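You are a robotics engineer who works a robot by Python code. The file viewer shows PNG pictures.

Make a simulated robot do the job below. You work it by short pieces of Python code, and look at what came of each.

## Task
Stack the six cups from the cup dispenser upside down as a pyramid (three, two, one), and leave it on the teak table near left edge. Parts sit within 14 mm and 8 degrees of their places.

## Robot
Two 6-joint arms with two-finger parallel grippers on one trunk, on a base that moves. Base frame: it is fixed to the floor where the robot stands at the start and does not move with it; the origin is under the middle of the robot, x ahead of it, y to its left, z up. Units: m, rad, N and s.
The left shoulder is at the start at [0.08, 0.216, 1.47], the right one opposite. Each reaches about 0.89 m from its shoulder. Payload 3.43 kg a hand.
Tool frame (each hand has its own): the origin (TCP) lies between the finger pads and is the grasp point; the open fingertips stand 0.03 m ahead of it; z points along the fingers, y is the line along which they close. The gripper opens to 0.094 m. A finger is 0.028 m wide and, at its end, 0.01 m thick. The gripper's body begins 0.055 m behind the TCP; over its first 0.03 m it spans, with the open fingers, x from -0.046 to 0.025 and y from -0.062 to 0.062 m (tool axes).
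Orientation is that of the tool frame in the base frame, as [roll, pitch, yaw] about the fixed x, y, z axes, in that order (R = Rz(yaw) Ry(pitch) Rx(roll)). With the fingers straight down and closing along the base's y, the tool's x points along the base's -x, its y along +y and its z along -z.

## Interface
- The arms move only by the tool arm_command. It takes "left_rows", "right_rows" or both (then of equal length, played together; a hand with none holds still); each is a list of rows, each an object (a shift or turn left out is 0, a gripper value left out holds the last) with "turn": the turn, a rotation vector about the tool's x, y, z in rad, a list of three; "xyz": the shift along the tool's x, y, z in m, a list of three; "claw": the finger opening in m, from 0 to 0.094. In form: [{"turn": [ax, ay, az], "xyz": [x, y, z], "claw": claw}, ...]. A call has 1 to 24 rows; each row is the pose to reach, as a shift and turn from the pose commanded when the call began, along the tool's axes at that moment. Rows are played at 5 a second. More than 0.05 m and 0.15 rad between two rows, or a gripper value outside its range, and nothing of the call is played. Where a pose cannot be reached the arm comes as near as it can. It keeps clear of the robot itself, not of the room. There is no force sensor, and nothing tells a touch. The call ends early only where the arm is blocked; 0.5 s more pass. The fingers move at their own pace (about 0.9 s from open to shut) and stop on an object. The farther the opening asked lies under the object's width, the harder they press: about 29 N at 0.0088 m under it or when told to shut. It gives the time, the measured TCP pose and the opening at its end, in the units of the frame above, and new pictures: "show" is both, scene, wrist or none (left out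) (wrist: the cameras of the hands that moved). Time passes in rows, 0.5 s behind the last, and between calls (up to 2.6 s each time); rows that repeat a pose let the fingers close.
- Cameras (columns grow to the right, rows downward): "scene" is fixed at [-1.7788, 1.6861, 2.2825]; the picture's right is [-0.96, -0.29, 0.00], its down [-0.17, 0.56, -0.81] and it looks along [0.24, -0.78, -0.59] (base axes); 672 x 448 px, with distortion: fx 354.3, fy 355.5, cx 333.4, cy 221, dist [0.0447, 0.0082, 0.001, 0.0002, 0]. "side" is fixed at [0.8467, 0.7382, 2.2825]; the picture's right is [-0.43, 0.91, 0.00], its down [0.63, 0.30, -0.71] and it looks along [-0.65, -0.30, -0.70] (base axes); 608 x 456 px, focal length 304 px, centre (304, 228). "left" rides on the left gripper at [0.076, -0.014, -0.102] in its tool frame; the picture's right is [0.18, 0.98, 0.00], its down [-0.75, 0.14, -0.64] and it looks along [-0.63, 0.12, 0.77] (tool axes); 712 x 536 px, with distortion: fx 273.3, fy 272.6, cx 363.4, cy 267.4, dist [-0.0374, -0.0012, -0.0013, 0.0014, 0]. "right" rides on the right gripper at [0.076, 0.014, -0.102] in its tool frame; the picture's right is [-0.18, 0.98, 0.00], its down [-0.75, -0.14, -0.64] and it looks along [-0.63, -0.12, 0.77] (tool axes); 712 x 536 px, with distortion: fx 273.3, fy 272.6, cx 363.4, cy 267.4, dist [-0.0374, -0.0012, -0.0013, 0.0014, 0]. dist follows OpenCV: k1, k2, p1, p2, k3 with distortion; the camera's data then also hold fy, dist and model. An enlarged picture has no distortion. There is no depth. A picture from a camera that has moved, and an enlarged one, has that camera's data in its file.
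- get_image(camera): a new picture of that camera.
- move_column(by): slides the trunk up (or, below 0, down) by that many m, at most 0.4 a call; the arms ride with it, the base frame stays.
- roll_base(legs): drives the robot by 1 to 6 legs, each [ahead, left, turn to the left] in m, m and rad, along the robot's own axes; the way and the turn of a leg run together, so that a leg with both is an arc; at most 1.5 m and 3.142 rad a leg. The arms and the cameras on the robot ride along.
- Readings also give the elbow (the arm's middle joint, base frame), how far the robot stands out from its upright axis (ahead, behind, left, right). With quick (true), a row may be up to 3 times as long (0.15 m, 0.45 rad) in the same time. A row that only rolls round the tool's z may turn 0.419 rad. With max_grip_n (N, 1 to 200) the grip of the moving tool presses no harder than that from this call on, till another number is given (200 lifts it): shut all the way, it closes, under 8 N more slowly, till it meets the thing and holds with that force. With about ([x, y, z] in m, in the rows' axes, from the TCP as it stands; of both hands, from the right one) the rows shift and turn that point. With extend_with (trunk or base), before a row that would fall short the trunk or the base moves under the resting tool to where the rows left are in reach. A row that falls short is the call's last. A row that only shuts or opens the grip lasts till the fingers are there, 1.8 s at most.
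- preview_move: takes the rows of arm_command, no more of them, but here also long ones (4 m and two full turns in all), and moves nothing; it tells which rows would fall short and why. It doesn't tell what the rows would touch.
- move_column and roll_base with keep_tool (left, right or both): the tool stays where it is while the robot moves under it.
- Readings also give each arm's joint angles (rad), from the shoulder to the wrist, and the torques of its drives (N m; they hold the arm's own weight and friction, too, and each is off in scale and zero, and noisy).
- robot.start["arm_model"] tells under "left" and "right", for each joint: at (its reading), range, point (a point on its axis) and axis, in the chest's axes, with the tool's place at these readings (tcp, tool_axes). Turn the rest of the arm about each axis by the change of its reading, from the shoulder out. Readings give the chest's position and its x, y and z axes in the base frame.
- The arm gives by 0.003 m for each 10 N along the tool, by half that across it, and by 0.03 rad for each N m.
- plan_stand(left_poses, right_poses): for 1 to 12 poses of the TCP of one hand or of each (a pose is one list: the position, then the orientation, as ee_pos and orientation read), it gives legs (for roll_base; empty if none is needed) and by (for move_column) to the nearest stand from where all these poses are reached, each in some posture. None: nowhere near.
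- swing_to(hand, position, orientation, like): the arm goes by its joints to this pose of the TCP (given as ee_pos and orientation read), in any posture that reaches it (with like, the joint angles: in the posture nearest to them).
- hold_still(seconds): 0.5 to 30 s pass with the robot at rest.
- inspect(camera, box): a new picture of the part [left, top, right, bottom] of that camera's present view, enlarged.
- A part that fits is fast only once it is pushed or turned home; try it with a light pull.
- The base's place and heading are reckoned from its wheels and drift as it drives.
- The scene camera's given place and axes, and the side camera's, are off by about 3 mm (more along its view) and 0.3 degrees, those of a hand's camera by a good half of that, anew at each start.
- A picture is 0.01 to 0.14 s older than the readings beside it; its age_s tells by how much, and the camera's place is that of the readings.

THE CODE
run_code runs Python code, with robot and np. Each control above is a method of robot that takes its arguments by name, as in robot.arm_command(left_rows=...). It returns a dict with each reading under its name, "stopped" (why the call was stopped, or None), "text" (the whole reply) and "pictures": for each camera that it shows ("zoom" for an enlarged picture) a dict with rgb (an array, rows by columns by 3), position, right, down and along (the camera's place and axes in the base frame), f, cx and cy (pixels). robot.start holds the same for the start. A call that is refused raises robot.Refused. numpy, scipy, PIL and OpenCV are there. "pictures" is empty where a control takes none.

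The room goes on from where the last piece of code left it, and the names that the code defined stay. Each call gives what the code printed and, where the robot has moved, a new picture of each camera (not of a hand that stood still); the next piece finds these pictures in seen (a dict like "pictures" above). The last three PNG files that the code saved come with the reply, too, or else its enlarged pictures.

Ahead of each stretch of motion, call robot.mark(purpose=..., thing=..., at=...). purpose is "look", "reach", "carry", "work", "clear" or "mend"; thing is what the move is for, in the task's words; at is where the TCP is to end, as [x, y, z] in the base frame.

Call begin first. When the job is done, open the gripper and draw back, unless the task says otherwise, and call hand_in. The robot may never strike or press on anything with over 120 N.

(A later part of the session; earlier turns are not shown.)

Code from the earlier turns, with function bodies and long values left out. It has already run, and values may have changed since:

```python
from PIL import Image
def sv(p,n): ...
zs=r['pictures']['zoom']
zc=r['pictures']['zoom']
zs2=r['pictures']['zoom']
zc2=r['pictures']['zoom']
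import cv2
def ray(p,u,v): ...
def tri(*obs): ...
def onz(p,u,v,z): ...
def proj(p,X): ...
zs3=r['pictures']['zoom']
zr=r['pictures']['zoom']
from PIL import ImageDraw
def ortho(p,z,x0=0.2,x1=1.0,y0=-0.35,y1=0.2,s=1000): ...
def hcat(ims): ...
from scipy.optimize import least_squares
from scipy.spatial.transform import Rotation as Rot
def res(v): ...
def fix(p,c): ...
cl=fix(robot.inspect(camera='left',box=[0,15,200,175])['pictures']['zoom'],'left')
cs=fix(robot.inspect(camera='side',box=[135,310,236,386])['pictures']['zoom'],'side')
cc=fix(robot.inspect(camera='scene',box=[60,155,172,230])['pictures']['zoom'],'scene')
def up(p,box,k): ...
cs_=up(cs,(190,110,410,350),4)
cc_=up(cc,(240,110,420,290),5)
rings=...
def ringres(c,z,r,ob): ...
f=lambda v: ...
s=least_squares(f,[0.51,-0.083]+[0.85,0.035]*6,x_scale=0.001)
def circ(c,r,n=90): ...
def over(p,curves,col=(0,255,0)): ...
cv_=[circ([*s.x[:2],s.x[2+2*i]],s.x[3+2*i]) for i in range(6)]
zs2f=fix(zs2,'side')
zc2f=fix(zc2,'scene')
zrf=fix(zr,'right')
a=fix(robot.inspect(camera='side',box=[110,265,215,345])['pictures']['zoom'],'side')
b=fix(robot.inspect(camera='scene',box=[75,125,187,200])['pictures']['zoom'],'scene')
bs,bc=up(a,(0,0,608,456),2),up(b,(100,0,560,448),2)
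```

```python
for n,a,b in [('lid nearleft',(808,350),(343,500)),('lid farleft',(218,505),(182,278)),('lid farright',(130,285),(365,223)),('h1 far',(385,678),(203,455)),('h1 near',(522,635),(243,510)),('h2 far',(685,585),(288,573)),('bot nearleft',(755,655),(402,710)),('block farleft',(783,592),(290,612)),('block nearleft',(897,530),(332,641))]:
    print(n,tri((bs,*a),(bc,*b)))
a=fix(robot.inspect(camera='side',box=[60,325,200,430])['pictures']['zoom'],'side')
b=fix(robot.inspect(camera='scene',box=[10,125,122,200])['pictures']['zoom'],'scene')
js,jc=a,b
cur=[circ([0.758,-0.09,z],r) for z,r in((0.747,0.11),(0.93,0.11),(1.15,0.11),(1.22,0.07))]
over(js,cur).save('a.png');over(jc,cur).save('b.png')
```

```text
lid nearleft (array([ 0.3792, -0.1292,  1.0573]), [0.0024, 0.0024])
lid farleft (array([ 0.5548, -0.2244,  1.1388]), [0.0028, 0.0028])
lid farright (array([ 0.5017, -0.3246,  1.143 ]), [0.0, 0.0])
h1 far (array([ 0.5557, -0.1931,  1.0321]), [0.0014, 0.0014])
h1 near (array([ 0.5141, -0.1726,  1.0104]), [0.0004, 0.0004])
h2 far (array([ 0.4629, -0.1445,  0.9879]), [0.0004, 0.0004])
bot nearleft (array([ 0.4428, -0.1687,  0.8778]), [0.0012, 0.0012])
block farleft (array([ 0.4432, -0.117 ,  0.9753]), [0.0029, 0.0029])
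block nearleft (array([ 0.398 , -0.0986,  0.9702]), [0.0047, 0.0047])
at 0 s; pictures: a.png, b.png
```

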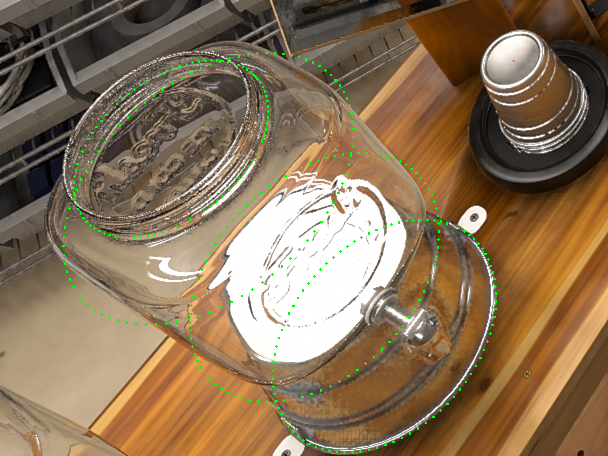

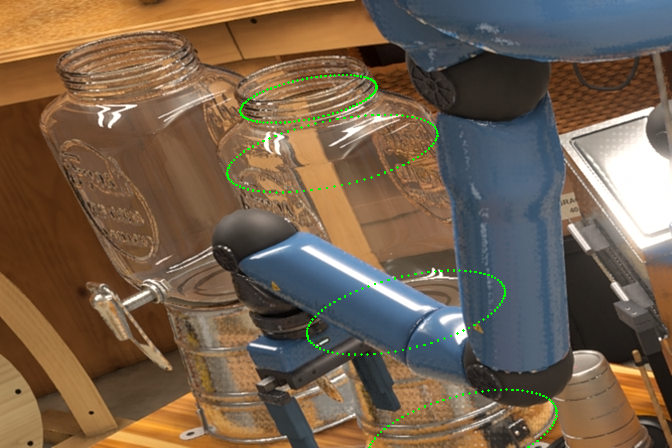

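```python
ZT=0.7474;CUP=np.array([0.508,-0.0864])
e=fix(robot.inspect(camera='left',box=[60,0,360,226])['pictures']['zoom'],'left')
hcat([ortho(e,ZT,0.40,0.66,-0.03,0.14,s=2500),ortho(zrf,ZT,0.24,0.50,-0.03,0.14,s=2500),ortho(fix(zs3,'side'),ZT,0.40,0.66,-0.03,0.14,s=2500)]).save('a.png')
def box(x0,x1,y0,y1,z0,z1,n=12):
    P=[]
    t=np.linspace(0,1,n)
    for a in (0,1):
        for b in (0,1):
            P+=[np.stack([x0+(x1-x0)*t,np.full(n,(y0,y1)[a]),np.full(n,(z0,z1)[b])],1),np.stack([np.full(n,(x0,x1)[a]),y0+(y1-y0)*t,np.full(n,(z0,z1)[b])],1),np.stack([np.full(n,(x0,x1)[a]),np.full(n,(y0,y1)[b]),z0+(z1-z0)*t],1)]
    return np.concatenate(P)
def handpts(w=0.094):
    h=w/2
    return [box(-.014,.014,h,h+.012,-.005,.03),box(-.014,.014,-h-.012,-h,-.005,.03),box(-.016,.016,h,h+.016,-.06,-.005),box(-.016,.016,-h-.016,-h,-.06,-.005),
      box(-.025,.025,-.058,.058,-.115,-.055),box(-.05,-.025,-.02,.02,-.115,-.07),circ([0,0,-.115],.04,30),circ([0,0,-.14],.04,30),circ([0,0,-.205],.045,30),box(.03,.095,-.035,.01,-.13,-.09)]
R0=Rot.from_euler('xyz',[np.pi,0,np.pi]).as_matrix()
hp=[h@R0.T+np.array(robot.start['right_ee_pos']) for h in handpts()]
a=fix(robot.inspect(camera='side',box=[145,225,245,300])['pictures']['zoom'],'side')
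hcat([over(up(a,(100,0,450,456),2),hp),over(up(b,(250,80,480,380),3),hp) if False else over(bc,hp).crop((300,150,750,750))]).save('b.png')
over(cl,[circ([*CUP,ZT],0.085),circ([*CUP,ZT+0.02],0.085)]).save('c.png')
```

```text
at 0 s; pictures: a.png, b.png, c.png
```

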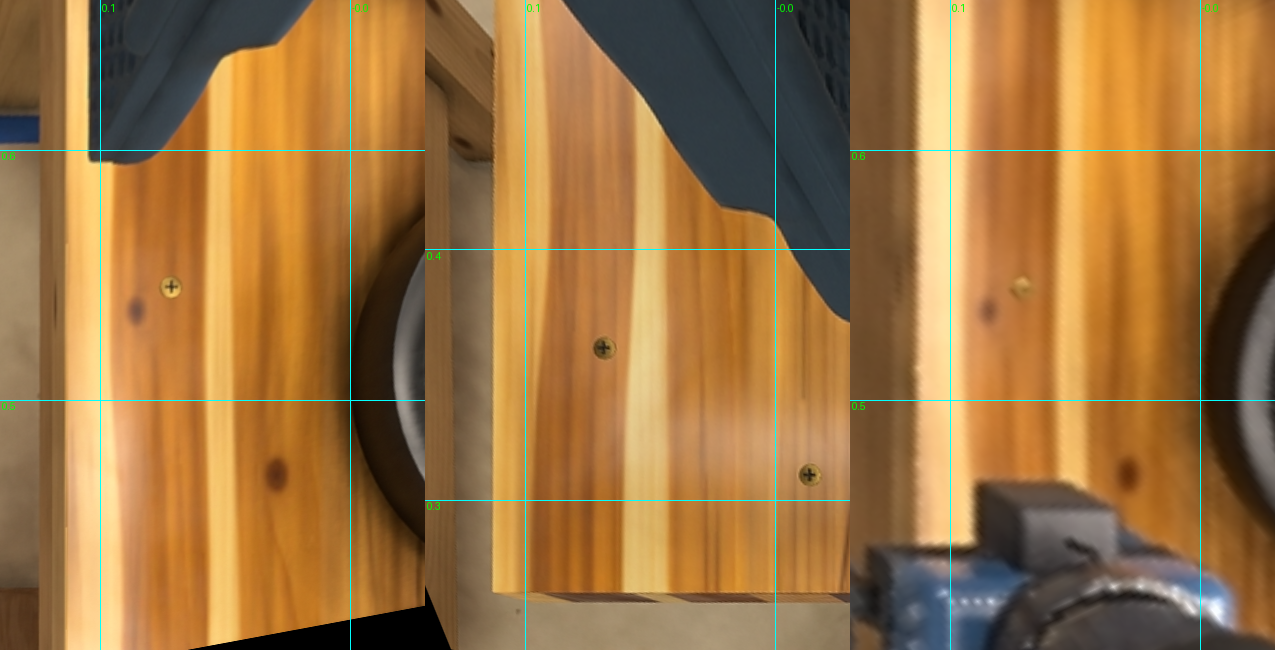

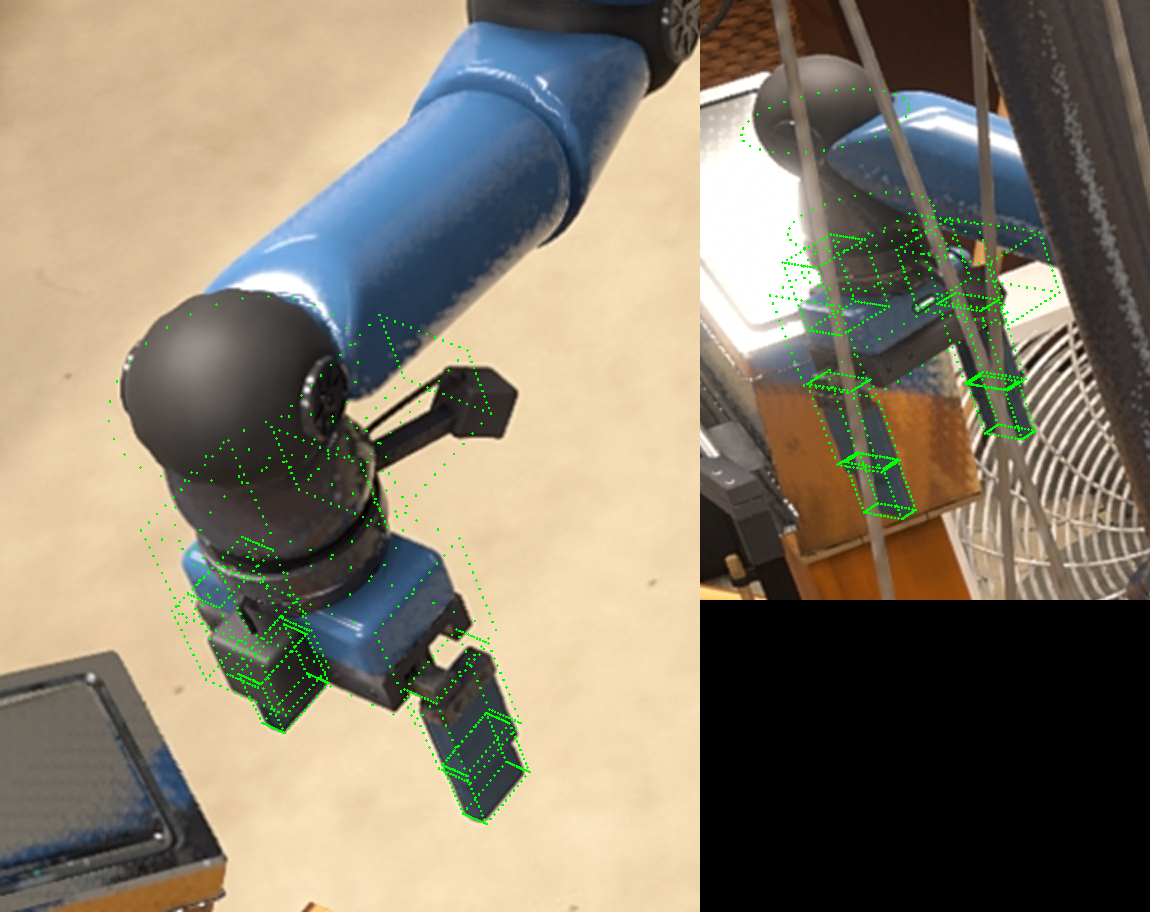

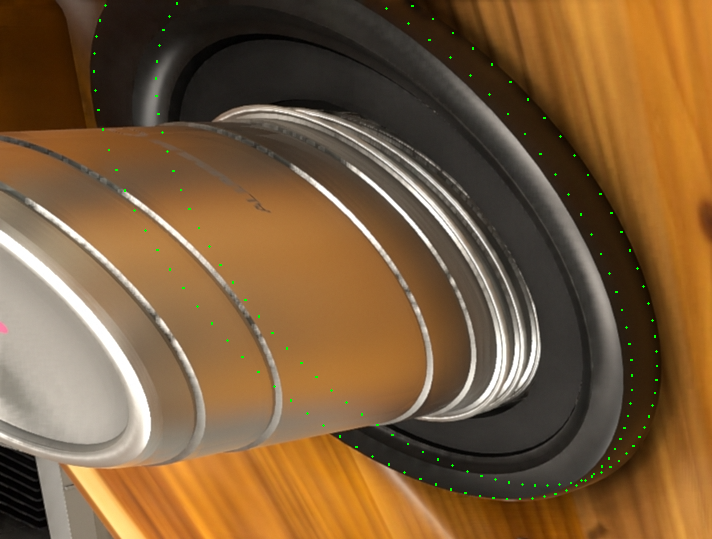

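```python
AM=robot.start['arm_model']['left'];CH=np.array(robot.start['chest position'])
def fk(q,dz=0):
    R=np.array(AM['tool_axes']).T;p=np.array(AM['tcp']);pts=[np.array(x) for x in AM['point']]
    for i in range(6,-1,-1):
        a=np.array(AM['axis'][i])
        if not a.any():continue
        Q=Rot.from_rotvec(a/np.linalg.norm(a)*(q[i]-AM['at'][i])).as_matrix();c=np.array(AM['point'][i])
        p=c+Q@(p-c);R=Q@R
        for j in range(i+1,7):pts[j]=c+Q@(pts[j]-c)
    o=CH+[0,0,dz]
    return p+o,R,[x+o for x in pts]
def ik(p,R,q0,dz=0):
    idx=[0,1,3,4,5,6]
    def f(v):
        q=np.zeros(7);q[idx]=v;a,b,_=fk(q,dz)
        return np.r_[(a-p)*5,Rot.from_matrix(b@R.T).as_rotvec()]
    s=least_squares(f,np.array(q0)[idx]);q=np.zeros(7);q[idx]=s.x
    return q,np.abs(s.fun).max()
def ori(psi,tau):
    psi,tau=np.radians([psi,tau]);e=np.array([np.cos(psi),np.sin(psi),0]);Zv=np.array([0,0,1.])
    z=-(np.cos(tau)*Zv+np.sin(tau)*e);x=np.cos(tau)*e-np.sin(tau)*Zv
    return np.stack([x,np.cross(z,x),z],1)
GP=np.array([0,0,0.015])   # tool point that lies on the cup's axis
def pose(g,psi,tau):
    R=ori(psi,tau);return np.array(g)-R@GP,R
q0=np.array(AM['at']);H=0.1195;D=0.025
for tau in (20,25,30):
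    print('tau',tau)
    for n,g,psi in [('pick',[*CUP,0.8995-D],62.5),('picklow',[*CUP,0.86-D],62.5),('lift',[*CUP,1.04-D],62.5),('p1',[.525,.054,ZT+H-D],135),('p3',[.325,.054,ZT+H-D],135),('p5up',[.375,.054,ZT+2*H-D+.05],135),('p6',[.425,.054,ZT+3*H-D+.015],135),('p6',[.425,.054,ZT+3*H-D+.015],155)]:
        q,e=ik(*pose(g,psi,tau),q0);print(n,q.round(2),round(e,4),fk(q)[2][3].round(2))
```

```text
tau 20
pick [-0.47  0.52  0.    0.87  0.35 -1.41 -1.64] 0.0 [0.27 0.12 1.17]
picklow [-0.47  0.61  0.    0.58  0.37 -1.22 -1.71] 0.0 [0.29 0.11 1.19]
lift [-0.47  0.49  0.    1.36  0.36 -1.84 -1.48] 0.0 [0.26 0.12 1.17]
p1 [-0.27  0.16  0.    1.31  0.18 -1.17 -0.56] 0.0 [0.17 0.19 1.12]
p3 [-0.52 -0.36  0.    1.83  0.1  -1.14 -0.3 ] 0.0 [0.   0.26 1.12]
p5up [-0.42 -0.2   0.    2.24  0.12 -1.71 -0.32] 0.0 [0.05 0.23 1.11]
p6 [-0.36  0.05  0.    2.28  0.16 -2.01 -0.34] 0.0 [0.13 0.2  1.11]
p6 [-0.44  0.04  0.    2.3  -0.   -1.99  0.  ] 0.0 [0.13 0.19 1.11]
tau 25
pick [-0.44  0.54  0.    0.82  0.44 -1.4  -1.7 ] 0.0 [0.28 0.12 1.18]
picklow [-0.44  0.64  0.    0.49  0.47 -1.2  -1.8 ] 0.0 [0.3  0.11 1.2 ]
lift [-0.44  0.49  0.    1.34  0.45 -1.83 -1.5 ] 0.0 [0.26 0.13 1.17]
p1 [-0.25  0.12  0.    1.34  0.25 -1.09 -0.61] 0.0 [0.16 0.2  1.11]
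p3 [-0.49 -0.4   0.    1.83  0.14 -1.02 -0.34] 0.0 [-0.01  0.27  1.12]
p5up [-0.4  -0.25  0.    2.26  0.16 -1.6  -0.35] 0.0 [0.03 0.24 1.11]
p6 [-0.33 -0.    0.    2.32  0.2  -1.91 -0.35] 0.0 [0.11 0.2  1.11]
p6 [-0.44 -0.02  0.    2.34 -0.   -1.88  0.  ] 0.0 [0.11 0.2  1.11]
tau 30
pick [-0.4   0.56  0.    0.76  0.53 -1.39 -1.76] 0.0 [0.28 0.13 1.18]
picklow [-0.4   0.76  0.    0.22  0.59 -1.1  -1.95] 0.0003 [0.34 0.11 1.23]
lift [-0.4   0.49  0.    1.32  0.54 -1.81 -1.52] 0.0 [0.27 0.14 1.17]
p1 [-0.23  0.08  0.    1.35  0.32 -1.01 -0.67] 0.0 [0.15 0.2  1.11]
p3 [-0.47 -0.43  0.    1.83  0.2  -0.9  -0.4 ] 0.0 [-0.03  0.27  1.13]
p5up [-0.37 -0.31  0.    2.28  0.2  -1.48 -0.38] 0.0 [0.01 0.24 1.11]
p6 [-0.31 -0.06  0.    2.35  0.24 -1.81 -0.37] 0.0 [0.1  0.21 1.11]
p6 [-0.44 -0.08  0.    2.37 -0.   -1.77  0.  ] 0.0 [0.09 0.21 1.11]
at 0 s; pictures: none, as the robot has not moved
```

```python
def solid(x0,x1,y0,y1,z0,z1,st=0.005):
    g=[np.linspace(a,b,max(2,int((b-a)/st)+1)) for a,b in((x0,x1),(y0,y1),(z0,z1))]
    P=np.stack(np.meshgrid(*g,indexing='ij'),-1).reshape(-1,3)
    m=np.zeros(len(P),bool)
    for i in range(3):m|=(P[:,i]==g[i][0])|(P[:,i]==g[i][-1])
    return P[m]
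BODY=np.concatenate([solid(-.025,.025,-.052,.052,-.105,-.055),solid(-.048,-.025,-.02,.02,-.11,-.07),solid(.065,.105,-.034,.006,-.135,-.097),solid(.03,.07,-.02,.0,-.13,-.11)]+[circ([0,0,z],.04,30) for z in(-.105,-.12,-.14,-.17,-.2)])
def hand(w):
    h=w/2;F=np.concatenate([solid(-.014,.014,h,h+.011,-.0,.03),solid(-.016,.016,h,h+.015,-.06,-.0)])
    return np.concatenate([BODY,F,F*[1,-1,1]])
def seg(P,a,b,r):
    a,b=np.array(a),np.array(b);t=np.clip((P-a)@(b-a)/((b-a)@(b-a)),0,1);return np.linalg.norm(P-a-t[:,None]*(b-a),axis=1)-r
def cupd(P,c):   # c = rim centre
    h=P[:,2]-c[2];r=np.interp(h,[0,.004,.006,H],[.048,.048,.0445,.0348]);dr=np.hypot(*(P[:,:2]-c[:2]).T)-r;dz=np.maximum(h-H,-h)
    return np.where((dr>0)&(dz>0),np.hypot(dr,dz),np.maximum(dr,dz))
def env(P):
    n=P[:,:2]@[.462,.887];t=P[:,:2]@[.887,-.462]
    b=np.linalg.norm(np.maximum(np.stack([n-.072,.39-t,t-.68,P[:,2]-1.15],1),0),axis=1)
    return {'bin':b.min(),'hinge':seg(P,[.44,-.133,.978],[.56,-.195,1.034],.01).min(),'block':seg(P,[.436,-.124,.972],[.397,-.104,.968],.015).min(),'lever':seg(P,[.402,-.103,.96],[.402,-.1,.78],.02).min(),
      'jar':(np.hypot(P[:,0]-.758,P[:,1]+.09)-.125).min(),'spout':seg(P,[.75,0,.97],[.75,.08,.97],.04).min(),'rhand':seg(P,[.277,-.156,1.0],[.277,-.156,1.21],.07).min()}
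CUPP=np.concatenate([circ([0,0,h],r,40) for h,r in[(0,.048),(.03,.042),(.06,.04),(.09,.0375),(H,.034)]])
def dense(W,rad):
    # W: rows [x,y,z,psi,tau]; corners rounded over rad (m)
    W=np.array(W,float);out=[W[0][None]];cur=W[0]
    lin=lambda a,b:a+(b-a)*np.linspace(0,1,80)[1:,None]
    for i in range(1,len(W)-1):
        r=rad[i-1];la=np.linalg.norm(W[i,:3]-W[i-1,:3]);lb=np.linalg.norm(W[i+1,:3]-W[i,:3])
        a=W[i]+(W[i-1]-W[i])*min(r/la,.5);b=W[i]+(W[i+1]-W[i])*min(r/lb,.5);t=np.linspace(0,1,80)[1:,None]
        out+=[lin(cur,a),(1-t)**2*a+2*t*(1-t)*W[i]+t**2*b];cur=b
    out.append(lin(cur,W[-1]));P=np.concatenate(out)
    k=np.r_[True,np.abs(np.diff(P,axis=0)).sum(1)>1e-9];return P[k]
def timed(P,v0=.25,v1=.12,acc=.3,vm=.042,wm=.135):
    ps=[pose(w[:3],w[3],w[4]) for w in P]
    dp=np.linalg.norm(np.diff([p for p,_ in ps],axis=0),axis=1)
    RR=Rot.from_matrix([R for _,R in ps]);da=(RR[1:]*RR[:-1].inv()).magnitude()
    ds=np.maximum(dp/vm,da/wm);s=np.r_[0,np.cumsum(ds)];m=(s[1:]+s[:-1])/2
    v=np.minimum(1,np.minimum(np.sqrt(v0**2+2*acc*m),np.sqrt(v1**2+2*acc*.6*(s[-1]-m))))
    t=np.r_[0,np.cumsum(ds/v)];n=int(np.ceil(t[-1]));tt=np.linspace(0,t[-1],n+1)[1:]
    return np.stack([np.interp(tt,t,P[:,i]) for i in range(5)],1)
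def check(T,cups,held=False,w=.094,rimdrop=None,label=''):
    best={};q=q0;lo=np.full(7,9.);hi=-lo
    TT=np.concatenate([[a,(a+b)/2] for a,b in zip(T[:-1],T[1:])]+[T[-1:]])
    for i,x in enumerate(TT):
        p,R=pose(x[:3],x[3],x[4]);P=hand(w)@R.T+p;d=env(P)
        for k,c in cups.items():d['hand-'+k]=cupd(P,np.array(c)).min()
        if held:
            C=CUPP+x[:3]-[0,0,H-D]
            for k,v in env(C).items():d['cup-'+k]=v
            for k,c in cups.items():
                if k!='disp' or np.hypot(*(x[:2]-CUP))>.004:d['cup-'+k]=cupd(C,np.array(c)).min()
        for k,v in d.items():
            if v<best.get(k,(9,))[0]:best[k]=(round(float(v),3),i/2)
        if i%2==0:q,e=ik(p,R,q);lo=np.minimum(lo,q);hi=np.maximum(hi,q)
    print(label,len(T),'rows',{k:v for k,v in best.items() if v[0]<.03},'elbow',lo[3].round(2),hi[3].round(2),'pitch',lo[5].round(2),'roll',lo[6].round(2),hi[6].round(2))
TAU=25;PSI=62.5;YR=0.054;XC=0.425;SP=0.100
places=[(XC+SP,0,135),(XC,0,135),(XC-SP,0,135),(XC-SP/2,1,135),(XC+SP/2,1,138),(XC,2,150)]
def carry(k,g0,gz=None,stop=0.0,xy=None):
    x,l,psi=places[k];y=YR
    if xy is not None:x,y=xy
    if gz is None:gz=ZT+(l+1)*H-D
    top=max(0.8995+0.028+H-D,gz+0.035)
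    W=[[*g0,PSI,TAU],[g0[0],g0[1],top,PSI,TAU]]
    if l==0:W+=[[x,y,top-.02,psi-22,TAU],[x,y,gz+.05,psi,TAU],[x,y,gz+stop,psi,TAU]];rad=[.03,.05,.02]
    elif l==1:W+=[[x,y,top-.015,psi,TAU],[x,y,gz+stop,psi,TAU]];rad=[.03,.03]
    else:
        W=[[*g0,PSI,TAU],[g0[0],g0[1],1.02,PSI,TAU],[g0[0]-.005,g0[1]+.005,top,PSI+30,TAU],[x,y,top-.008,psi,TAU],[x,y,gz+stop,psi,TAU]];rad=[.02,.03,.015]
    return timed(dense(W,rad),v0=.15)
def back(k,cur,g1,stop=0.0):
    x,l,psi=places[k];cur=np.array(cur);e=np.array([np.cos(np.radians(psi)),np.sin(np.radians(psi)),0])
    a=cur[:3]+[0,0,.075]+e*.01
    hz=max(g1[2]+.085,a[2]-.0)
    W=[cur,[*a,psi,TAU],[g1[0],g1[1],hz,PSI,TAU],[g1[0],g1[1],g1[2]+stop,PSI,TAU]]
    return timed(dense(W,[.03,.03]),v0=.25,v1=.2)
g0=np.array([*CUP,0.8995-D]);cups={'disp':[*CUP,0.78]}
for k in range(6):
    T=carry(k,g0);check(T,{**cups,'disp':[*CUP,0.773]},True,.078,label='carry%d'%k)
    x,l,psi=places[k];cups['c%d'%k]=[x,YR,ZT+l*H]
    if k<5:check(np.r_[T[-1:],back(k,T[-1],g0)],cups,label='back%d'%k)
```

```text
carry0 17 rows {'hand-disp': (0.002, 0.0), 'cup-hinge': (0.026, 3.0), 'cup-block': (0.029, 2.5), 'cup-disp': (0.018, 3.5)} elbow 0.89 1.71 pitch -1.83 roll -1.68 -0.59
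back0 16 rows {'hand-disp': (0.009, 15.0), 'hand-c0': (0.009, 0.0)} elbow 0.82 1.61 pitch -1.65 roll -1.7 -0.58
carry1 17 rows {'hand-disp': (0.002, 0.0), 'hand-c0': (0.018, 15.5), 'cup-hinge': (0.026, 3.0), 'cup-block': (0.026, 3.5), 'cup-c0': (0.004, 16.0), 'cup-disp': (0.018, 3.5)} elbow 0.89 2.0 pitch -1.84 roll -1.68 -0.49
back1 16 rows {'lever': (0.028, 10.0), 'hand-disp': (0.009, 15.0), 'hand-c0': (0.016, 0.0), 'hand-c1': (0.009, 0.0)} elbow 0.82 1.87 pitch -1.66 roll -1.7 -0.49
carry2 18 rows {'hand-disp': (0.002, 0.0), 'hand-c1': (0.018, 16.5), 'cup-hinge': (0.025, 4.0), 'cup-block': (0.021, 4.5), 'cup-lever': (0.01, 6.0), 'cup-c1': (0.004, 16.5), 'cup-disp': (0.015, 3.5)} elbow 0.89 2.24 pitch -1.86 roll -1.68 -0.33
back2 17 rows {'lever': (0.02, 11.0), 'hand-disp': (0.009, 16.0), 'hand-c1': (0.016, 0.0), 'hand-c2': (0.009, 0.0)} elbow 0.82 2.07 pitch -1.67 roll -1.7 -0.33
carry3 17 rows {'hand-disp': (0.002, 0.0), 'cup-hinge': (0.027, 3.0), 'cup-block': (0.025, 4.5), 'cup-lever': (0.02, 6.5), 'cup-c1': (-0.0, 16.0), 'cup-c2': (-0.0, 16.0), 'cup-disp': (0.017, 3.5)} elbow 0.89 2.22 pitch -1.83 roll -1.68 -0.36
back3 18 rows {'hand-disp': (0.009, 17.0), 'hand-c3': (0.009, 0.0)} elbow 0.82 2.3 pitch -1.88 roll -1.7 -0.36
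carry4 17 rows {'hand-disp': (0.002, 0.0), 'hand-c3': (0.011, 16.0), 'cup-hinge': (0.026, 3.0), 'cup-block': (0.028, 3.5), 'cup-c0': (-0.0, 16.0), 'cup-c1': (-0.0, 16.0), 'cup-c3': (0.004, 16.0), 'cup-disp': (0.018, 3.5)} elbow 0.89 1.97 pitch -1.82 roll -1.68 -0.41
back4 19 rows {'hand-disp': (0.009, 18.0), 'hand-c3': (0.01, 0.0), 'hand-c4': (0.009, 0.0)} elbow 0.82 2.06 pitch -1.86 roll -1.7 -0.4
carry5 19 rows {'hand-disp': (0.002, 0.0), 'hand-c4': (0.02, 0.0), 'cup-hinge': (0.017, 6.5), 'cup-block': (0.017, 5.5), 'cup-c3': (-0.0, 18.0), 'cup-c4': (-0.0, 18.0)} elbow 0.89 2.34 pitch -1.95 roll -1.68 -0.09
at 0 s; pictures: none, as the robot has not moved
```

```python
cur=np.array([0.503,0.2108,1.0076-0.015,180,0.])
def mkrows(T,claws=None):
    p0,R0=pose(cur[:3],cur[3],cur[4]);rows=[]
    for i,x in enumerate(T):
        p,R=pose(x[:3],x[3],x[4]);r={'xyz':[float(v) for v in R0.T@(p-p0)],'turn':[float(v) for v in Rot.from_matrix(R0.T@R).as_rotvec()]}
        if claws is not None and claws[i] is not None:r['claw']=float(claws[i])
        rows.append(r)
    return rows
def meas(r):
    R=Rot.from_euler('xyz',r['left_orientation']).as_matrix();return np.array(r['left_ee_pos']),R
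def play(T,claws=None,**kw):
    global cur,last
    r=robot.arm_command(left_rows=mkrows(T,claws),**kw);last=r;cur=np.array(T[-1],float)
    p,R=meas(r);pc,Rc=pose(cur[:3],cur[3],cur[4])
    print('t',r['clock'],'stopped',r['stopped'],'g',(p+R@GP).round(4),'err mm',((p+R@GP-cur[:3])*1000).round(1),'rot err deg',np.degrees(Rot.from_matrix(R@Rc.T).as_rotvec()).round(2),'w',r['left_width'],'chest z',r['chest position'][2])
    if r['stopped']:print(r['text']);raise RuntimeError('stopped')
    return r
def tcp(x):return [float(v) for v in pose(x[:3],x[3],x[4])[0]]
T=timed(dense([cur,[CUP[0],CUP[1]+.02,0.985,PSI+6,TAU],[*CUP,g0[2]+.06,PSI,TAU]],[.04]))
check(np.r_[[cur],T],{'disp':[*CUP,0.78]},label='approach')
print(robot.preview_move(left_rows=mkrows(T))['text'])
robot.mark(purpose='reach',thing='top cup in the cup dispenser',at=tcp([*g0,PSI,TAU]))
r=play(T);print(r['text'])
```

```text
approach 20 rows {'hand-disp': (0.02, 19.0)} elbow 1.1 1.79 pitch -1.97 roll -1.6 0.01
every row is in reach
t 4.3 stopped None g [ 0.507  -0.0856  0.9348] err mm [-1.   0.8  0.3] rot err deg [-0.13  0.33  0.18] w 0.0939 chest z 1.4694
clock: 4.3
left_ee_pos: [0.51, -0.0799, 0.9484]
left_orientation: [-3.137, 0.441, 1.096]
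left_width: 0.0939
left_joint angles: [-0.435, 0.483, 0.0, 1.103, 0.438, -1.606, -1.6]
left_joint torques: [0.42, 17.52, 0.43, 6.38, 0.47, 0.1, -0.03]
left_elbow: [0.2625, 0.1311, 1.1659]
right_ee_pos: [0.2773, -0.1558, 1.0074]
right_orientation: [3.141, 0.0, -3.141]
right_width: 0.094
right_joint angles: [-0.293, -0.375, 0.0, 2.36, 0.0, -1.984, 0.293]
right_joint torques: [0.36, 2.26, -0.28, 7.01, 0.09, -0.05, -0.01]
right_elbow: [-0.0131, -0.2465, 1.1196]
left joints allow a turn about the tool's z of: [1.396, -4.538]
trunk travel left (down, up): [-0.801, 0.039]
robot x, y, heading: [-0.0011, -0.0011, 0.002]
stands out: [0.608, 0.332, 0.308, 0.307]
chest position: [0.0005, 0.0002, 1.4694]
chest axes: [[1.0, 0.0, -0.0002], [0.0, 1.0, 0.0], [0.0002, 0.0, 1.0]]
at 4 s; pictures: scene, left, side
```

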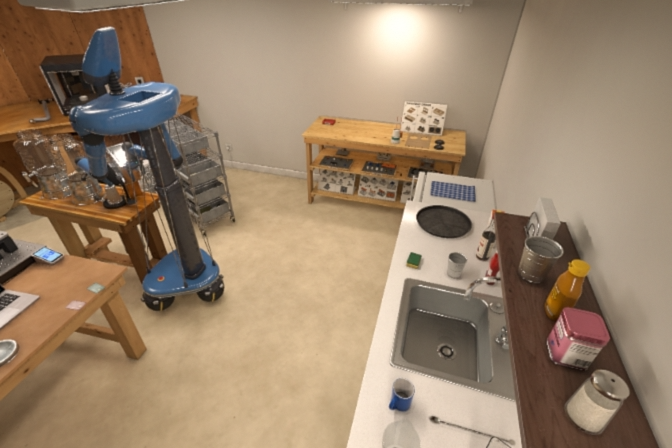

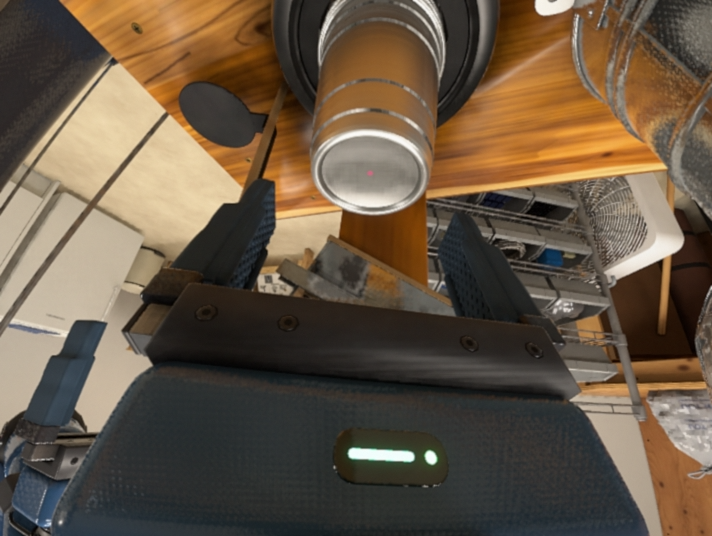

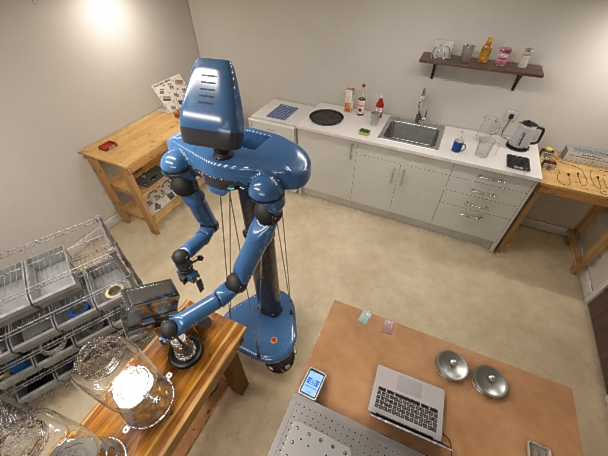

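```python
RINGS=[(0.8976,.0312),(0.8882,.0357),(0.8665,.0375),(0.8132,.042),(0.7938,.0433),(0.7831,.0467)]
w1=robot.inspect(camera='left',box=[220,0,530,233])['pictures']['zoom'];w1u=up(w1,(150,0,560,520),2)
over(w1u,[circ([*CUP,z],r,60) for z,r in RINGS]).save('a.png')
sv(w1u,'b.png')
```

```text
at 4 s; pictures: a.png, b.png
```

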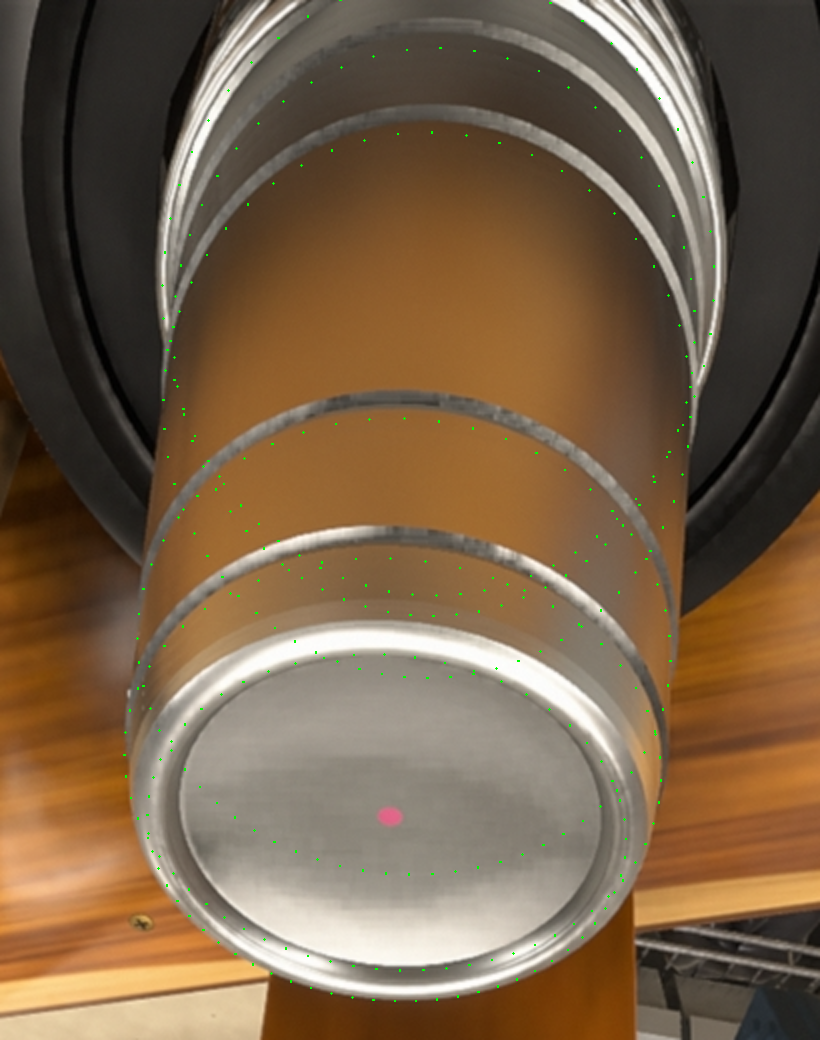

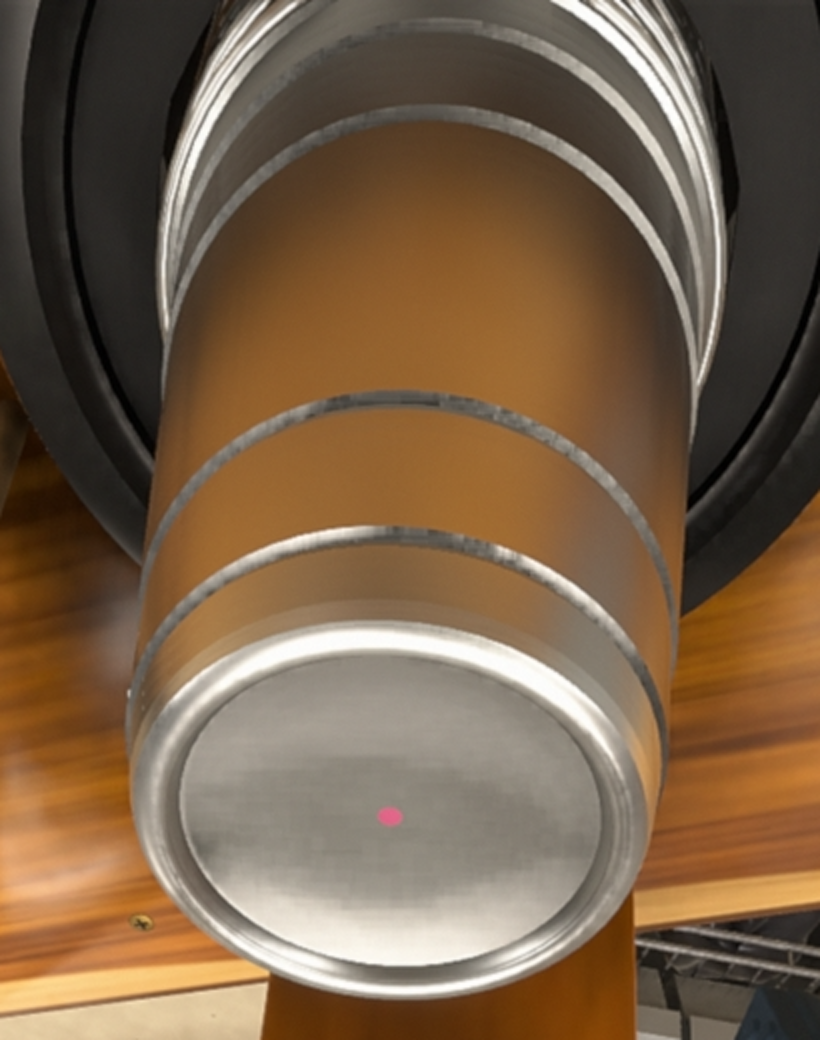

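```python
add={'r1':[(135,690),(200,597),(300,544),(400,534),(500,555),(600,620),(660,720)],'r2':[(150,555),(210,462),(300,414),(400,397),(500,415),(600,478),(665,580)],
'r3':[(180,295),(240,190),(330,130),(430,112),(530,132),(620,195),(685,320)],'r4':[(185,230),(250,108),(340,45),(440,25),(540,47),(630,115),(692,245)],
'rim':[(167,270),(190,155),(255,45),(600,20),(680,120),(715,260)]}
rings['r1'][0]=(cs_,[(135,405),(250,443),(380,390),(450,300),(475,210)])
R2={k:rings[k]+[(w1u,add[k])] for k in add}
def angres(c,z,r,ob):
    out=[]
    for p,pts in ob:
        uv=proj(p,circ([*c,z],r,720));dist=np.linalg.norm(np.array([*c,z])-p['position'])
        from scipy.spatial import cKDTree
        for u,v in pts:
            d=np.hypot(*(uv-[u,v]).T);i=min(d.argmin(),718);t=uv[i+1]-uv[i];t/=np.linalg.norm(t)
            out.append((t[0]*(v-uv[i,1])-t[1]*(u-uv[i,0]))/p['f']*dist)
    return out
f=lambda v:np.concatenate([angres(v[:2],v[2+2*i],v[3+2*i],ob) for i,ob in enumerate(R2.values())])
s=least_squares(f,list(CUP)+list(np.ravel(RINGS[1:])),x_scale=0.001,diff_step=1e-4);print(s.x.round(4),np.std(s.fun))
print('dot',tri((w1u,390,816),(cs_,283,256)),tri((w1u,390,816),(cl,0,328)),tri((w1u,390,816),(cc_,266,405)))
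inner=[(180,800),(230,705),(380,653),(530,700),(602,815),(540,925),(400,967),(250,915)]
inner_s=[(320,117),(400,150),(424,215),(385,300),(300,367),(225,386),(155,355),(132,285),(170,195),(240,138)]
s2=least_squares(lambda v:angres(v[:2],v[2],v[3],[(w1u,inner),(cs_,inner_s)]),[*CUP,.895,.027],x_scale=.001,diff_step=1e-4);print(s2.x.round(4),np.std(s2.fun))
print('screw',onz(w1u,142,922,ZT))
```

```text
[ 0.5082 -0.0856  0.8888  0.036   0.8673  0.0378  0.8145  0.0426  0.7952
  0.0441  0.7843  0.0467] 0.0013655558439123964
dot (array([ 0.5067, -0.0897,  0.8867]), [0.0003, 0.0003]) (array([ 0.5088, -0.0848,  0.8933]), [0.0011, 0.0011]) (array([ 0.5085, -0.0861,  0.8919]), [0.001, 0.001])
[ 0.5073 -0.0884  0.8915  0.0278] 0.0006735770655786176
screw [ 0.3599 -0.2511  0.7474]
at 4 s; pictures: none, as the robot has not moved
```

```python
def down_grip(g):
    T=timed(dense([cur,[*g,PSI,TAU]],[]),v0=.3,v1=.2)
    T=np.r_[T,T[-1:]];cl_=[None]*(len(T)-1)+[0.05]
    return play(T,cl_,max_grip_n=14)
r=down_grip(g0);gerr=meas(r)[0]+meas(r)[1]@GP-g0
print(r['left_joint torques'])
wg=robot.get_image(camera='left')['pictures']['left'];sv(wg,'a.png')
if 0.068<r['left_width']<0.082:
    robot.mark(purpose='carry',thing='first cup, to the far place of the bottom row',at=tcp([XC+SP,YR,ZT+H-D,135,TAU]))
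    T=timed(dense([cur,[*CUP,g0[2]+0.14,PSI,TAU]],[]),v0=.12,v1=.3,acc=.2);print(T[:,2])
    r=play(T);print(r['left_joint torques'])
    z=robot.inspect(camera='scene',box=[60,145,172,220])['pictures']['zoom'];sv(up(z,(150,60,500,448),2),'b.png')
    z=robot.inspect(camera='side',box=[135,300,236,376])['pictures']['zoom'];sv(z,'c.png')
```

```text
t 6.8 stopped None g [ 0.5071 -0.0858  0.8748] err mm [-0.9  0.6  0.3] rot err deg [-0.05 -0.13 -0.16] w 0.0749 chest z 1.4694
[0.44, 16.8, 0.52, 6.09, 0.5, 0.04, -0.1]
[0.8836242  0.90083005 0.92616165 0.95537694 0.97995654 0.9996611
 1.0145    ]
t 8.6 stopped None g [ 0.5059 -0.0852  1.0147] err mm [-2.1  1.2  0.2] rot err deg [-0.05  0.12 -0.14] w 0.0742 chest z 1.4694
[0.39, 17.58, 0.4, 6.3, 0.61, 0.1, -0.13]
at 9 s; pictures: scene, left, side, a.png, b.png, c.png
```

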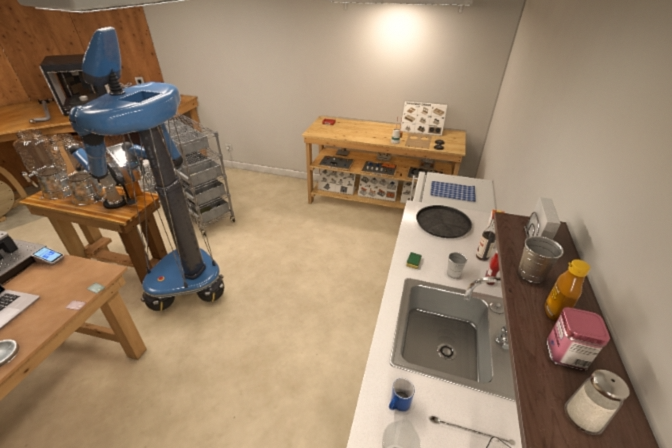

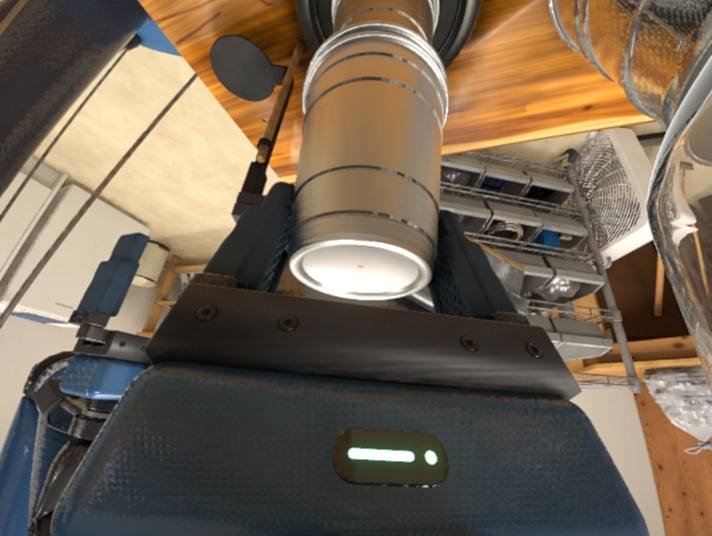

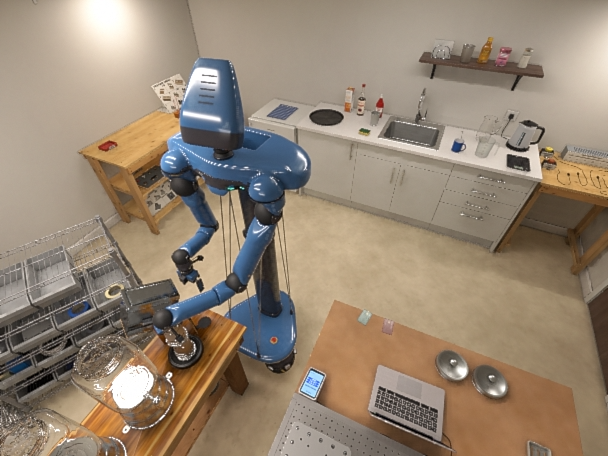

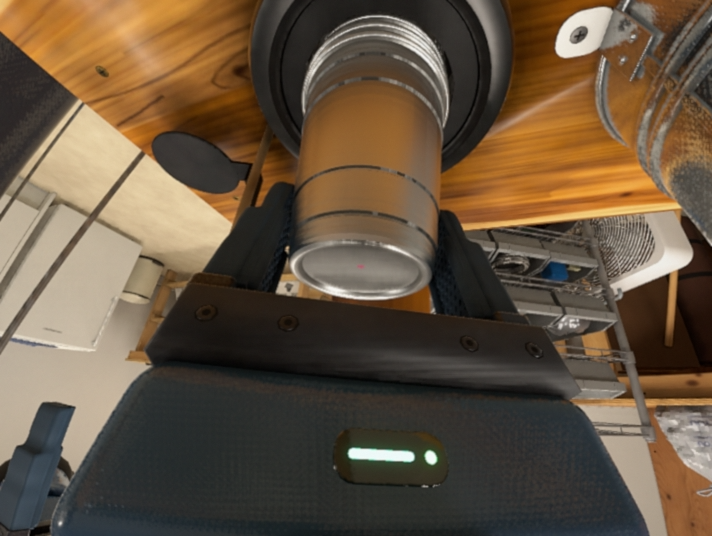

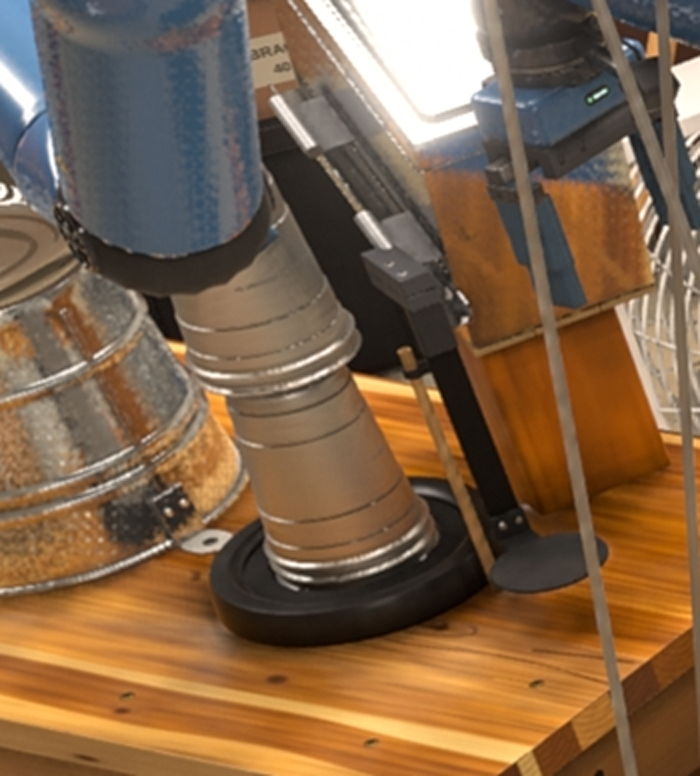

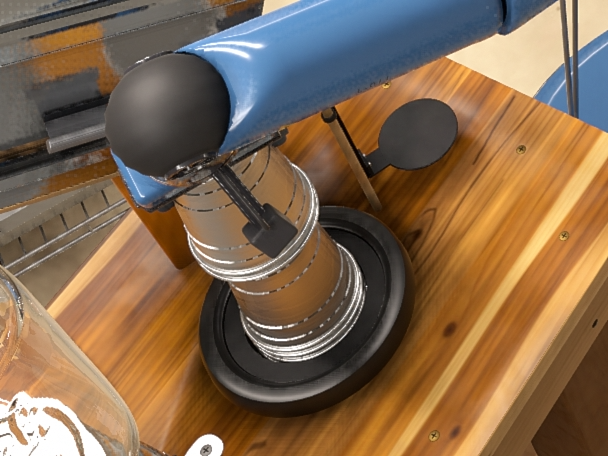

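```python
z=robot.inspect(camera='left',box=[290,0,470,135])['pictures']['zoom'];sv(z,'a.png');wl=z
z=fix(robot.inspect(camera='scene',box=[60,145,172,220])['pictures']['zoom'],'scene');sc2=up(z,(215,170,395,390),5);sv(sc2,'b.png')
z=fix(robot.inspect(camera='side',box=[135,300,236,376])['pictures']['zoom'],'side');ss2=up(z,(170,140,420,400),4);sv(ss2,'c.png')
```

```text
at 9 s; pictures: a.png, b.png, c.png
```

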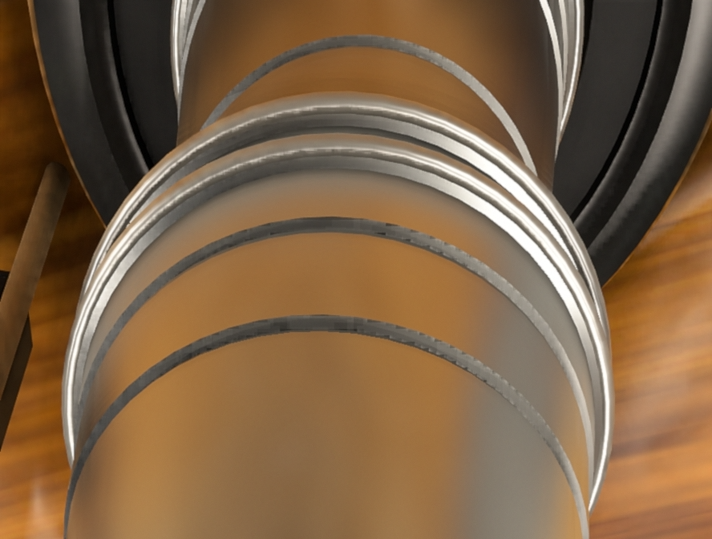

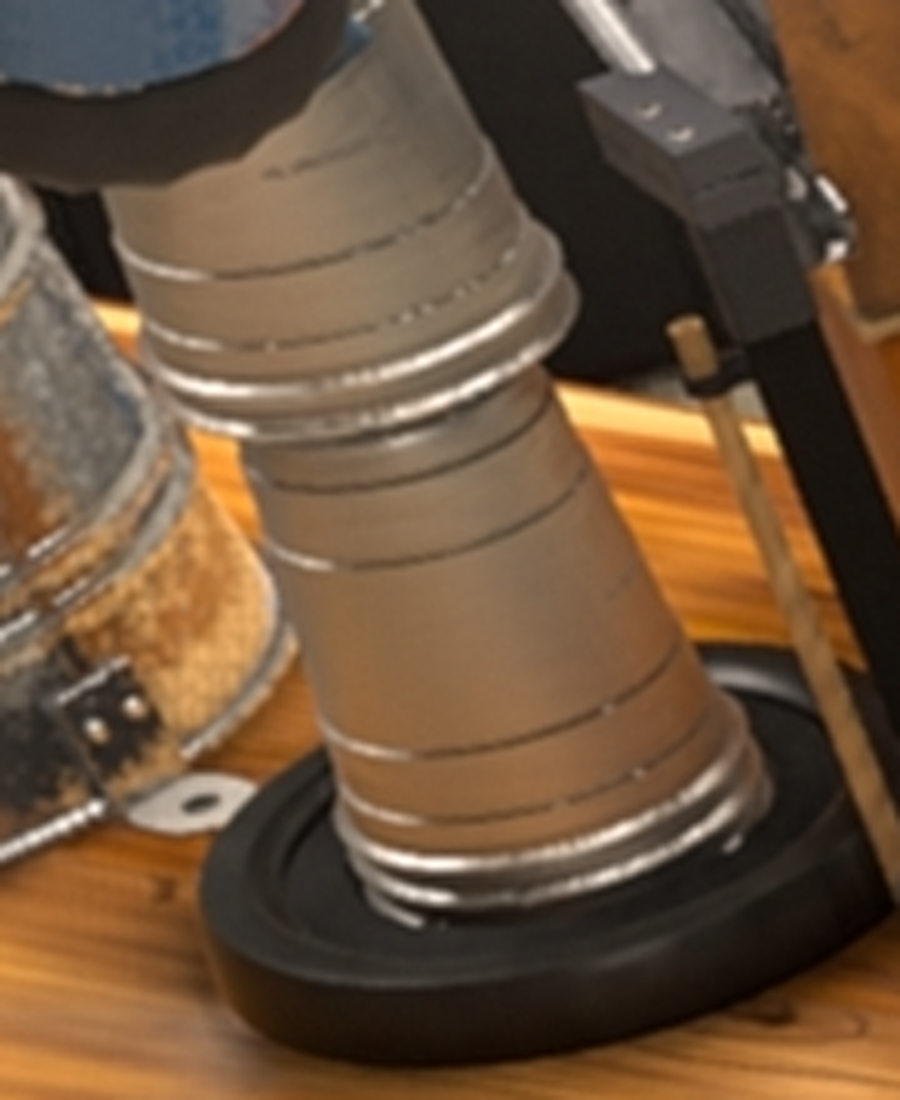

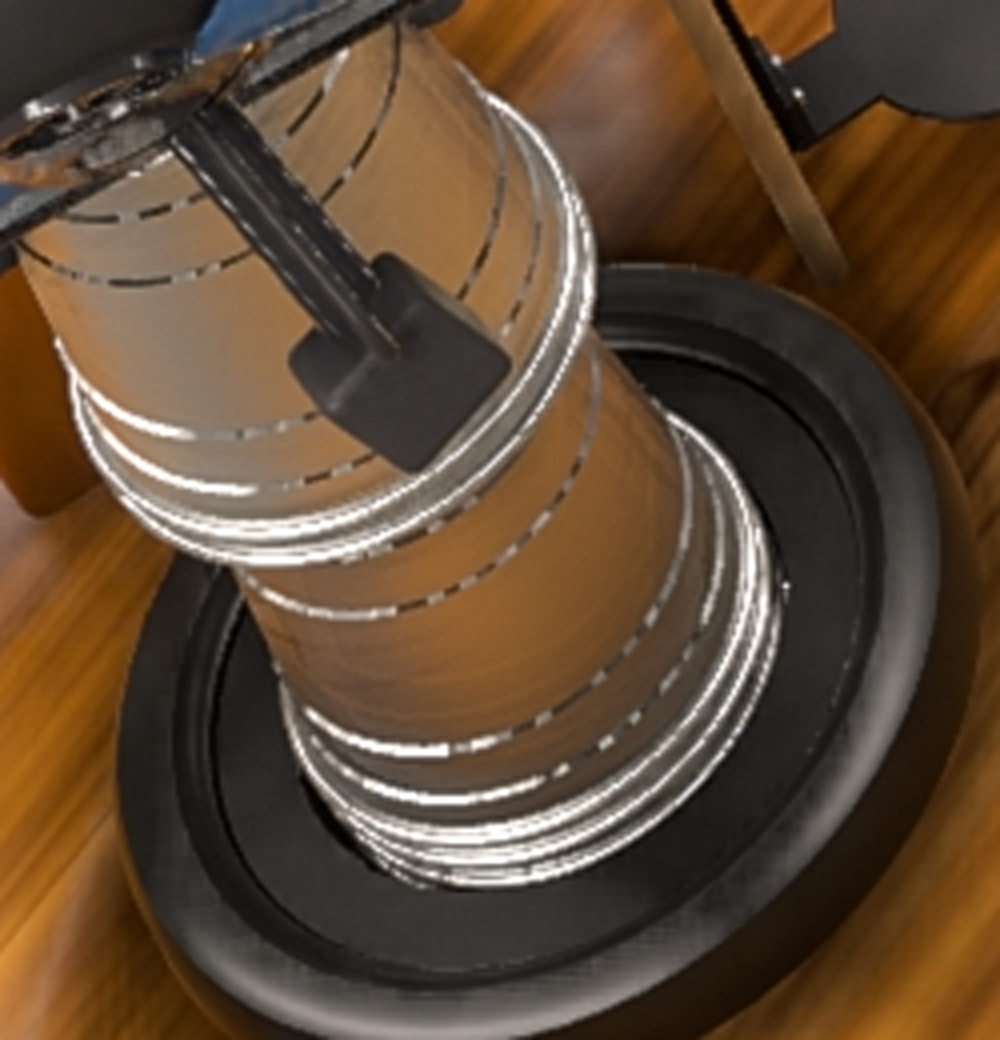

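```python
p,R=meas(last);gnow=p+R@GP;print(gnow)
o_=[(340,150),(200,184),(100,290),(67,400),(480,186),(570,290),(605,420)];i_=[(340,106),(200,142),(120,225),(480,138),(570,240)]
r3_=[(340,323),(200,346),(90,445),(480,368),(570,475)];r4_=[(340,224),(200,256),(100,355),(480,262),(575,380)]
f=lambda v:np.concatenate([angres(v[:2],v[2],.047,[(wl,o_)]),angres(v[:2],v[3],.047,[(wl,i_)]),angres(v[:2],v[4],.0424,[(wl,r3_)]),angres(v[:2],v[5],.0439,[(wl,r4_)])])
s=least_squares(f,[*CUP,.923,.914,.954,.935],x_scale=.001,diff_step=1e-4);print(s.x.round(4),np.std(s.fun),'pitch',s.x[2]-s.x[3])
so=[(72,390),(130,490),(270,532),(400,490),(520,385),(573,260),(545,150)];si=[(110,485),(170,540),(290,558),(420,515),(530,415),(590,290)]
co=[(160,378),(270,394),(400,370),(510,315)];ci=[(190,415),(290,436),(420,407),(530,352)]
f=lambda v:np.concatenate([angres(v[:2],v[2],.0467,[(ss2,so),(sc2,co)]),angres(v[:2],v[3],.0467,[(ss2,si),(sc2,ci)])])
s=least_squares(f,[*CUP,.923,.914],x_scale=.001,diff_step=1e-4);print(s.x.round(4),np.std(s.fun),'pitch',s.x[2]-s.x[3])
n=robot.get_image(camera='left')['pictures']['left']
hcat([Image.fromarray(up(x,(290,0,470,135),3)['rgb']) for x in (wg,n)]).save('a.png')
```

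```text
[ 0.50593089 -0.08522664  1.01471599]
[ 0.5052 -0.086   0.92    0.9071  0.9515  0.9314] 0.0004885845093589394 pitch 0.01291819588976273
[ 0.5066 -0.0855  0.9233  0.9121] 0.0007049839290406 pitch 0.011162194528122504
at 9 s; pictures: a.png
```

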